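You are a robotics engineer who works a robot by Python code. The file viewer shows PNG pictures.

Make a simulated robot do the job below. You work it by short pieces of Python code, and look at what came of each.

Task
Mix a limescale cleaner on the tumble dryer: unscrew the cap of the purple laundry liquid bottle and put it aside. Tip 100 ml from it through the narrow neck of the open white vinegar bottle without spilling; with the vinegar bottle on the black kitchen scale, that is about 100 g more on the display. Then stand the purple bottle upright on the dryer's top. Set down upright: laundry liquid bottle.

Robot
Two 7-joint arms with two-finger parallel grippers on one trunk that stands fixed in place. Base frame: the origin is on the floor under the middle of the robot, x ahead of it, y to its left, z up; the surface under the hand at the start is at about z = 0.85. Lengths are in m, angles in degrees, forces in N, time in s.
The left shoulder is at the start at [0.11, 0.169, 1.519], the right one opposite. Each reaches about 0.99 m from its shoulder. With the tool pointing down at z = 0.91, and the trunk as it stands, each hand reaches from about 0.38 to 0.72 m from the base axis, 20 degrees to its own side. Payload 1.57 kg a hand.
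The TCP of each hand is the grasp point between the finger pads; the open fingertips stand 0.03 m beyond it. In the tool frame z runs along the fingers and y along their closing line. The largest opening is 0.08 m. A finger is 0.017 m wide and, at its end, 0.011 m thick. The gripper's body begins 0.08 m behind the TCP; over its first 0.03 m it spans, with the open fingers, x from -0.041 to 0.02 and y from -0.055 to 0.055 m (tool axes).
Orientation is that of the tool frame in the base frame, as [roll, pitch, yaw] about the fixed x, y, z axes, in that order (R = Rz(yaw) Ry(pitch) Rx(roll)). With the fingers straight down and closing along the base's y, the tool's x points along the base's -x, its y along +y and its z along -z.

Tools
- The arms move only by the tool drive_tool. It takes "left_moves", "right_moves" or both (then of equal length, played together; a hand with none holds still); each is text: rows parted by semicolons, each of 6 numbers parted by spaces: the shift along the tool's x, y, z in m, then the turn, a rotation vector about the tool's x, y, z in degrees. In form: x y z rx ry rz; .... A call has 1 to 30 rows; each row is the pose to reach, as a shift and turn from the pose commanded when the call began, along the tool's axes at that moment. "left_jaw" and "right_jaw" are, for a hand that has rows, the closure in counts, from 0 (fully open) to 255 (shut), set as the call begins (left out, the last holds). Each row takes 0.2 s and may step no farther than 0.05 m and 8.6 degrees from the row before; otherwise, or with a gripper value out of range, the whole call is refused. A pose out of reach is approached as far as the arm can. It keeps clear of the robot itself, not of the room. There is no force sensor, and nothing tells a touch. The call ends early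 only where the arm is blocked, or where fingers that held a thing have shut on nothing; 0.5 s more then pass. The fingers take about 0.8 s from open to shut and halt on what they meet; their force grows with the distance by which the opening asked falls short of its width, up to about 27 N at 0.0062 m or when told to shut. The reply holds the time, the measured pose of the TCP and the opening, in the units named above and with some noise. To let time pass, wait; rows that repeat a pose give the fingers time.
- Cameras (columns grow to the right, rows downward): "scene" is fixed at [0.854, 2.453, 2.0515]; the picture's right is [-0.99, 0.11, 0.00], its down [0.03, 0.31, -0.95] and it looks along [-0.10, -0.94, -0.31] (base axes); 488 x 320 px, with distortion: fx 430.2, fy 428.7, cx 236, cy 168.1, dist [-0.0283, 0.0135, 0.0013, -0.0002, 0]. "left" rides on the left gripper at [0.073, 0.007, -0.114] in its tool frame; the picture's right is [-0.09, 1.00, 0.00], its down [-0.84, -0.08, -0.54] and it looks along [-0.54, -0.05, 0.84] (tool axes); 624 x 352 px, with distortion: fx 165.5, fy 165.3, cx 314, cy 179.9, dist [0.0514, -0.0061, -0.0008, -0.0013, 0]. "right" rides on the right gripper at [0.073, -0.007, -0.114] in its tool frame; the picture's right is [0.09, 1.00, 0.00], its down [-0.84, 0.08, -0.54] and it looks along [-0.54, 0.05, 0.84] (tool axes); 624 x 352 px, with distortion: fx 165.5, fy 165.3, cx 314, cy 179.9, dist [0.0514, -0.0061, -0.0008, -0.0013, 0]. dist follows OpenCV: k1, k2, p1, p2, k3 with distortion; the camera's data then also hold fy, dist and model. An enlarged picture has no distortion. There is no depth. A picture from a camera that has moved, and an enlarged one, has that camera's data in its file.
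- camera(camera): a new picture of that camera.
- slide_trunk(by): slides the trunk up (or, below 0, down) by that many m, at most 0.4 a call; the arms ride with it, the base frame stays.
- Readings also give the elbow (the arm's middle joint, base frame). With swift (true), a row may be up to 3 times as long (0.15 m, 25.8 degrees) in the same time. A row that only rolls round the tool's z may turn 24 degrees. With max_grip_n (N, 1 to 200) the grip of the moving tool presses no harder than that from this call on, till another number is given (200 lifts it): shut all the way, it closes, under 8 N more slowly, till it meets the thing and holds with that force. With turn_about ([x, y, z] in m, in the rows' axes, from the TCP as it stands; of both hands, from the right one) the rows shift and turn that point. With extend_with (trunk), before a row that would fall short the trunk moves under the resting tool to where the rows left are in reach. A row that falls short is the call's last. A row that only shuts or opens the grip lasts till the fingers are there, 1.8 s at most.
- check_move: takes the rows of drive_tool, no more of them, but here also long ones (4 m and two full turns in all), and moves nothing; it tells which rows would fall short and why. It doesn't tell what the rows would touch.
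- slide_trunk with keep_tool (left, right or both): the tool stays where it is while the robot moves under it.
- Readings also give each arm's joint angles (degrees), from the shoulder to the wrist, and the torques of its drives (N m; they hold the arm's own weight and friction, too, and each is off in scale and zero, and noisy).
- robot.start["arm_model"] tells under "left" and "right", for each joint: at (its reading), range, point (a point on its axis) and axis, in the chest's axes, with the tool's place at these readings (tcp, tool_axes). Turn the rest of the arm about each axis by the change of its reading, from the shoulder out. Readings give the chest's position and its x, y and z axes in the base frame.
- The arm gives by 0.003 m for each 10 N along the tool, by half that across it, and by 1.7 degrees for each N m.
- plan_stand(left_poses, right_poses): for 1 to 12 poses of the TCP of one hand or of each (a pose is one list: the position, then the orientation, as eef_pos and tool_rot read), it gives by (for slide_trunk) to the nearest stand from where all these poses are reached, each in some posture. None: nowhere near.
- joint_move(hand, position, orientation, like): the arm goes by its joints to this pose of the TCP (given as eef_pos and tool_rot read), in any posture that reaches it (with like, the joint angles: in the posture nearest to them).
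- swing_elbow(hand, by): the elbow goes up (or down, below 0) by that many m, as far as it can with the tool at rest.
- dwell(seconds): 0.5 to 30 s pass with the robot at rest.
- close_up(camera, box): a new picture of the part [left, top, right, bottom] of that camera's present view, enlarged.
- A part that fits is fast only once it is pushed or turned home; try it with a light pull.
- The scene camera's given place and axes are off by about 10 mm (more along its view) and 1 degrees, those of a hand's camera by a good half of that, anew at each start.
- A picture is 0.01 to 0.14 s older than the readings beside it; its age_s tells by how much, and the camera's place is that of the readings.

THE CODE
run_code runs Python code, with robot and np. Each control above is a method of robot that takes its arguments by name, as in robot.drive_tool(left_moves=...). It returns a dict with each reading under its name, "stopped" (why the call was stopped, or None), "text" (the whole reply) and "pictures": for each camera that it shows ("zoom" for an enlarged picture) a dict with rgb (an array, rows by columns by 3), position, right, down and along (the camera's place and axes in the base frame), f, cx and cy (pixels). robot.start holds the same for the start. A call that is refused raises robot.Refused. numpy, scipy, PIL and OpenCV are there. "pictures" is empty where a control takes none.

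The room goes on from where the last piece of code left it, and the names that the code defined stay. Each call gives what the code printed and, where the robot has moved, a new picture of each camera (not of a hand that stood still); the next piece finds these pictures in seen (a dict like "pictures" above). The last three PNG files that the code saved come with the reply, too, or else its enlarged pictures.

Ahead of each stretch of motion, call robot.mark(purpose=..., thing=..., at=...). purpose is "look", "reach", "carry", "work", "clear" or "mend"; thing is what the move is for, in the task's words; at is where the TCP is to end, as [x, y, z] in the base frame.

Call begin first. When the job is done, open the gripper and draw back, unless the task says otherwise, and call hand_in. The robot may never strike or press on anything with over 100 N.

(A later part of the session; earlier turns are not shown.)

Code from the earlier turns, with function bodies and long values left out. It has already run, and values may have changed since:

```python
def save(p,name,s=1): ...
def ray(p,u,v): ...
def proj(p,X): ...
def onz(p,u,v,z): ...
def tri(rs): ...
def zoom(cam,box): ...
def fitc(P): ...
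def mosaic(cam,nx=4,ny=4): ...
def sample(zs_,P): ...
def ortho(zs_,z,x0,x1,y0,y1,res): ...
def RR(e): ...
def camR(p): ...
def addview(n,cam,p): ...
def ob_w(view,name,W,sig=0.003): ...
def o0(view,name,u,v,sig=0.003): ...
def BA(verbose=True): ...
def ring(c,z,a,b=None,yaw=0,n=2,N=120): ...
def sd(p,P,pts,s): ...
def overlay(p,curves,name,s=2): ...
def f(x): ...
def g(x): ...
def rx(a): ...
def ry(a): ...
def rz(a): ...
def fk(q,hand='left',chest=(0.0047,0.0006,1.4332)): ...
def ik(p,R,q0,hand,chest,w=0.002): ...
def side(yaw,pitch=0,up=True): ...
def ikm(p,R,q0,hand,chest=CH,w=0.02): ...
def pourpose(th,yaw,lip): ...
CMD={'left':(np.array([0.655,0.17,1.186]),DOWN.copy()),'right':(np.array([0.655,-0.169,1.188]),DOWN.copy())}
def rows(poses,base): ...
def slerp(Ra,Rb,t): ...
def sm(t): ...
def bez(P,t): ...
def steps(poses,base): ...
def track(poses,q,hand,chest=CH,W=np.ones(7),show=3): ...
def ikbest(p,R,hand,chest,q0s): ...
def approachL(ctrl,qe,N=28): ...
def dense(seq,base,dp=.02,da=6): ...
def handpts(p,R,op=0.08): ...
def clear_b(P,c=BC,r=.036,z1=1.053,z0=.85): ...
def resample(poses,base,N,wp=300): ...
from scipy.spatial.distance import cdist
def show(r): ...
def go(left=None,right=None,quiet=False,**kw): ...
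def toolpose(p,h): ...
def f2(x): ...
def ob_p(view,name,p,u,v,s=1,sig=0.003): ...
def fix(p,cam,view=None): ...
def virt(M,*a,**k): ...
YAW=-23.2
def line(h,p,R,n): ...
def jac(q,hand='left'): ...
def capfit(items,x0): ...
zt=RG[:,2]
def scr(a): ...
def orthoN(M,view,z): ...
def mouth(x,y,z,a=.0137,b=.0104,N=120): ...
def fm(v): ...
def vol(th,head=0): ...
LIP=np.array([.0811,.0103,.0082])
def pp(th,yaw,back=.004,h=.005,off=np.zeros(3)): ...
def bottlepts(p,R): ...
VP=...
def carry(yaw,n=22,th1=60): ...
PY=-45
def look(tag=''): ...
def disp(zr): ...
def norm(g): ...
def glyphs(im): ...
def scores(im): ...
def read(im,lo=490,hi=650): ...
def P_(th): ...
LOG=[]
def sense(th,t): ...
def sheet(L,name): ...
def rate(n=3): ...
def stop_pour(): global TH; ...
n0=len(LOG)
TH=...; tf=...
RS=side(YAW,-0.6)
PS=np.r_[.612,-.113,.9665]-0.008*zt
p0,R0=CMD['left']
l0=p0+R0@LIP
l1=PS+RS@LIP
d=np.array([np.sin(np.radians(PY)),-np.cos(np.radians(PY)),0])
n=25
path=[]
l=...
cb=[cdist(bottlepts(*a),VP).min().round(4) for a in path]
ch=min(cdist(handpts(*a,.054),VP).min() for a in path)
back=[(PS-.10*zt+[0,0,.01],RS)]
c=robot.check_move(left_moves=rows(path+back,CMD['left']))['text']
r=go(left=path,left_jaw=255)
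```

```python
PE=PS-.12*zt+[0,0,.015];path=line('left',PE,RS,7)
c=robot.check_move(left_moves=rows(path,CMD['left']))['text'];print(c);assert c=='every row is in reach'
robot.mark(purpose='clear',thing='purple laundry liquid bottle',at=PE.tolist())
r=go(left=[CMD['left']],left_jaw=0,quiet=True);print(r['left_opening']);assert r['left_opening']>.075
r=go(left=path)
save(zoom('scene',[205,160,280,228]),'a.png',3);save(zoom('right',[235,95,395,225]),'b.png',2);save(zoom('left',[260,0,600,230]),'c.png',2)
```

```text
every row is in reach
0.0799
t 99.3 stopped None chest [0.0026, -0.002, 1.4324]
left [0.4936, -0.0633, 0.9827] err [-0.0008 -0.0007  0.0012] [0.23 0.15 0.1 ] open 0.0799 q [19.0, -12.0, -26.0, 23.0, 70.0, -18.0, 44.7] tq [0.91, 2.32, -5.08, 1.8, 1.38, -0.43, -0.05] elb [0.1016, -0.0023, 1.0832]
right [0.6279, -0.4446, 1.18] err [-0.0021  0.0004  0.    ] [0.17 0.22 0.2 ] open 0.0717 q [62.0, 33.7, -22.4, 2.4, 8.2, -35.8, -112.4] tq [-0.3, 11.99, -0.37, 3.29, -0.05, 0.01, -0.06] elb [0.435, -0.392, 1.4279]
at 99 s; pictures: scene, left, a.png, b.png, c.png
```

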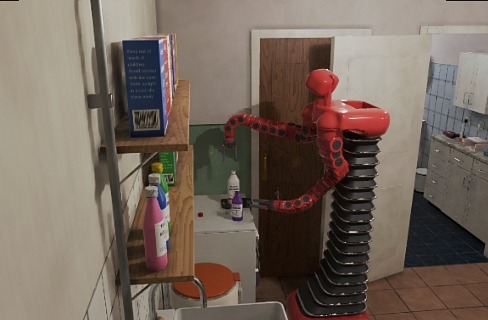

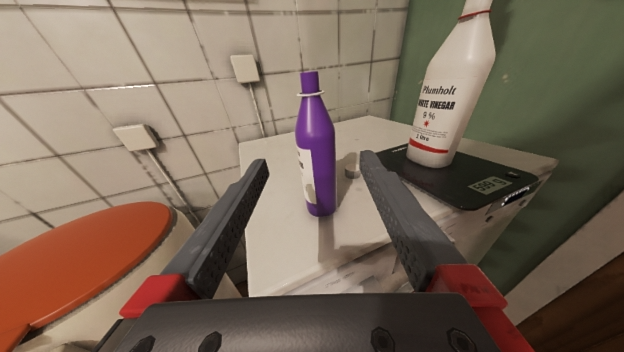

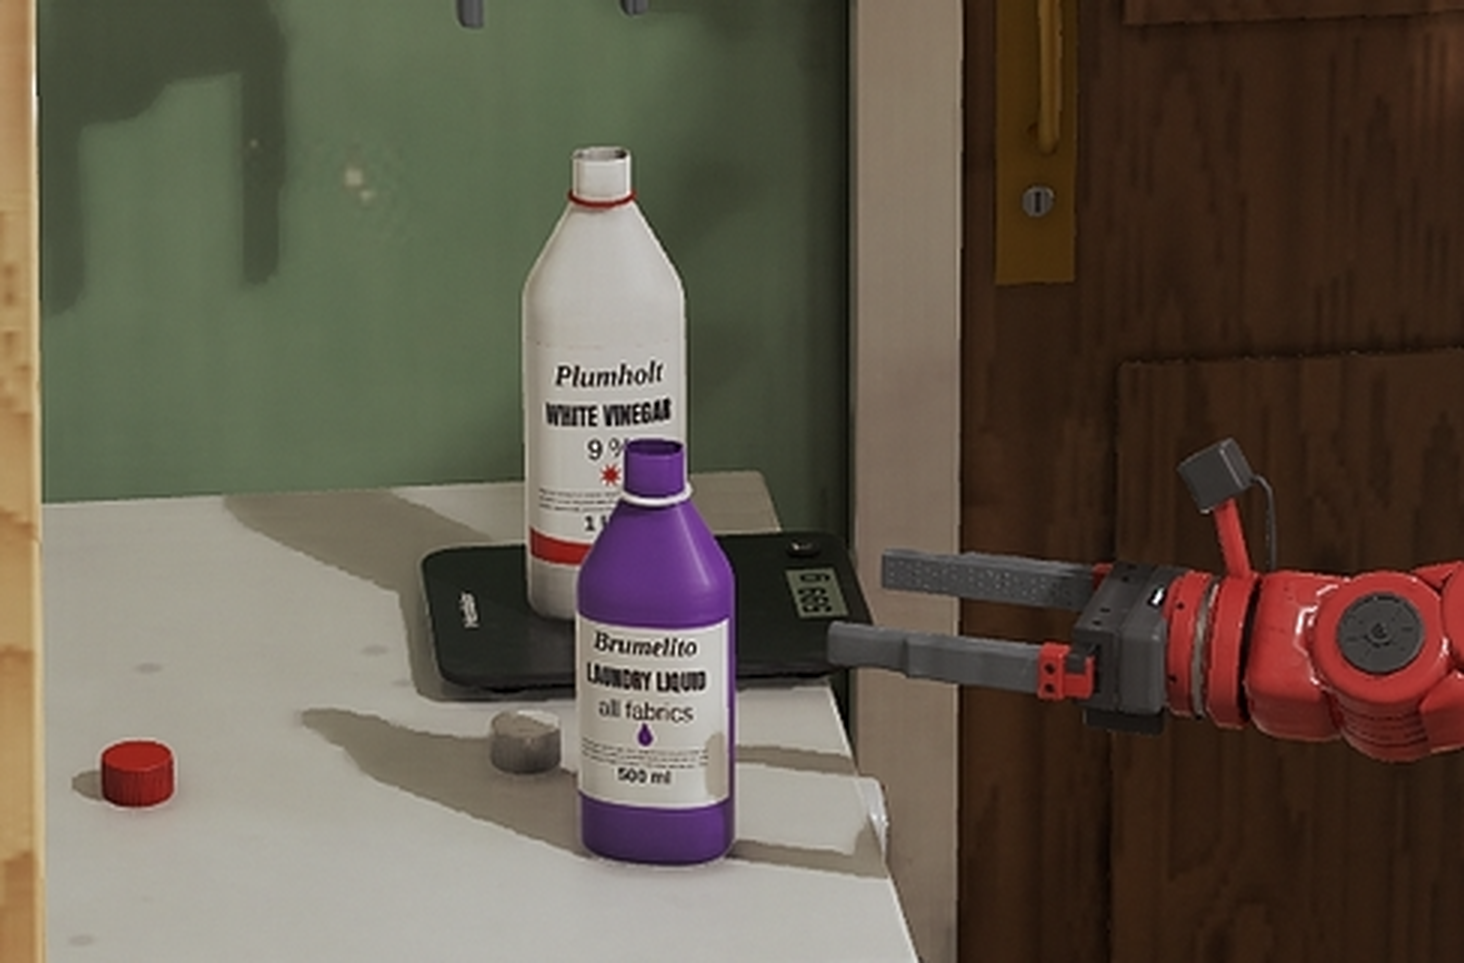

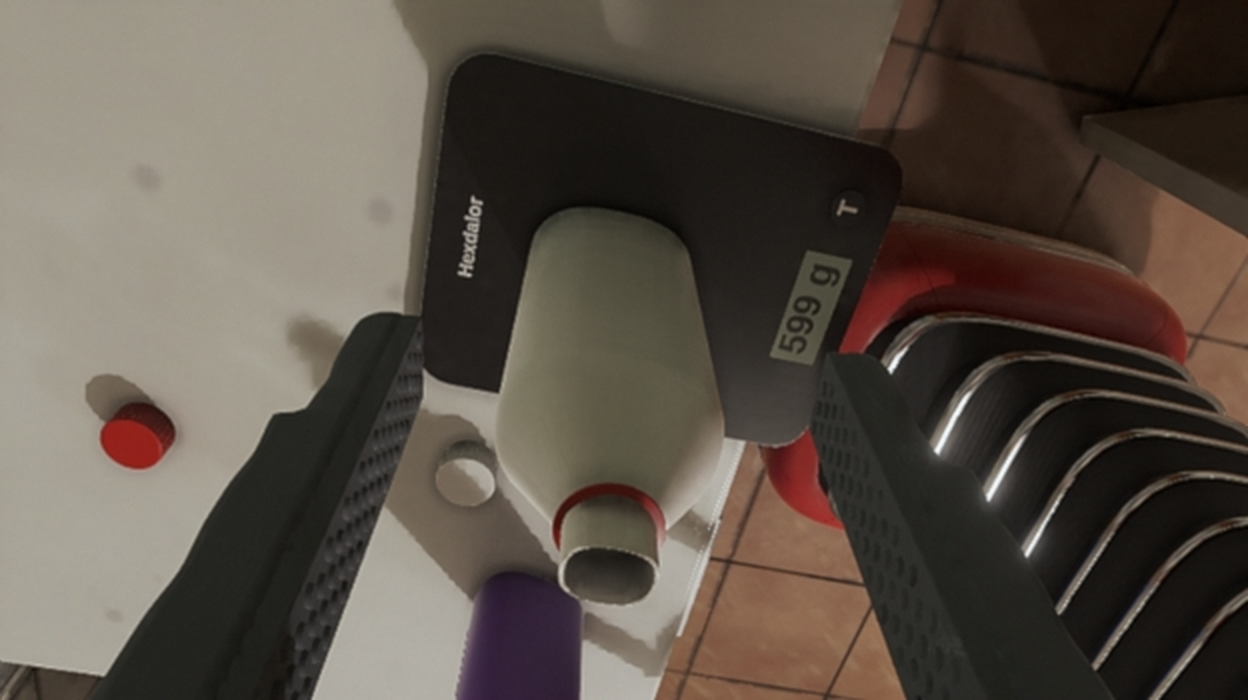

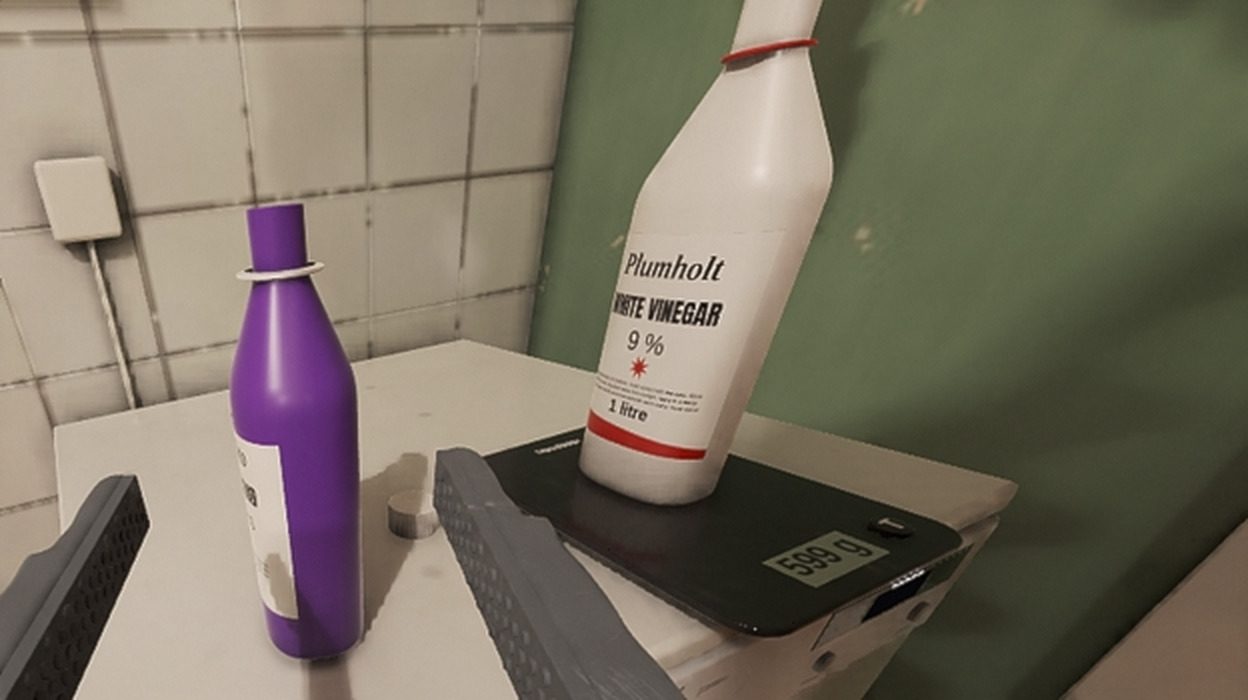

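Request:
hand_in()

```text
Handed in.
```

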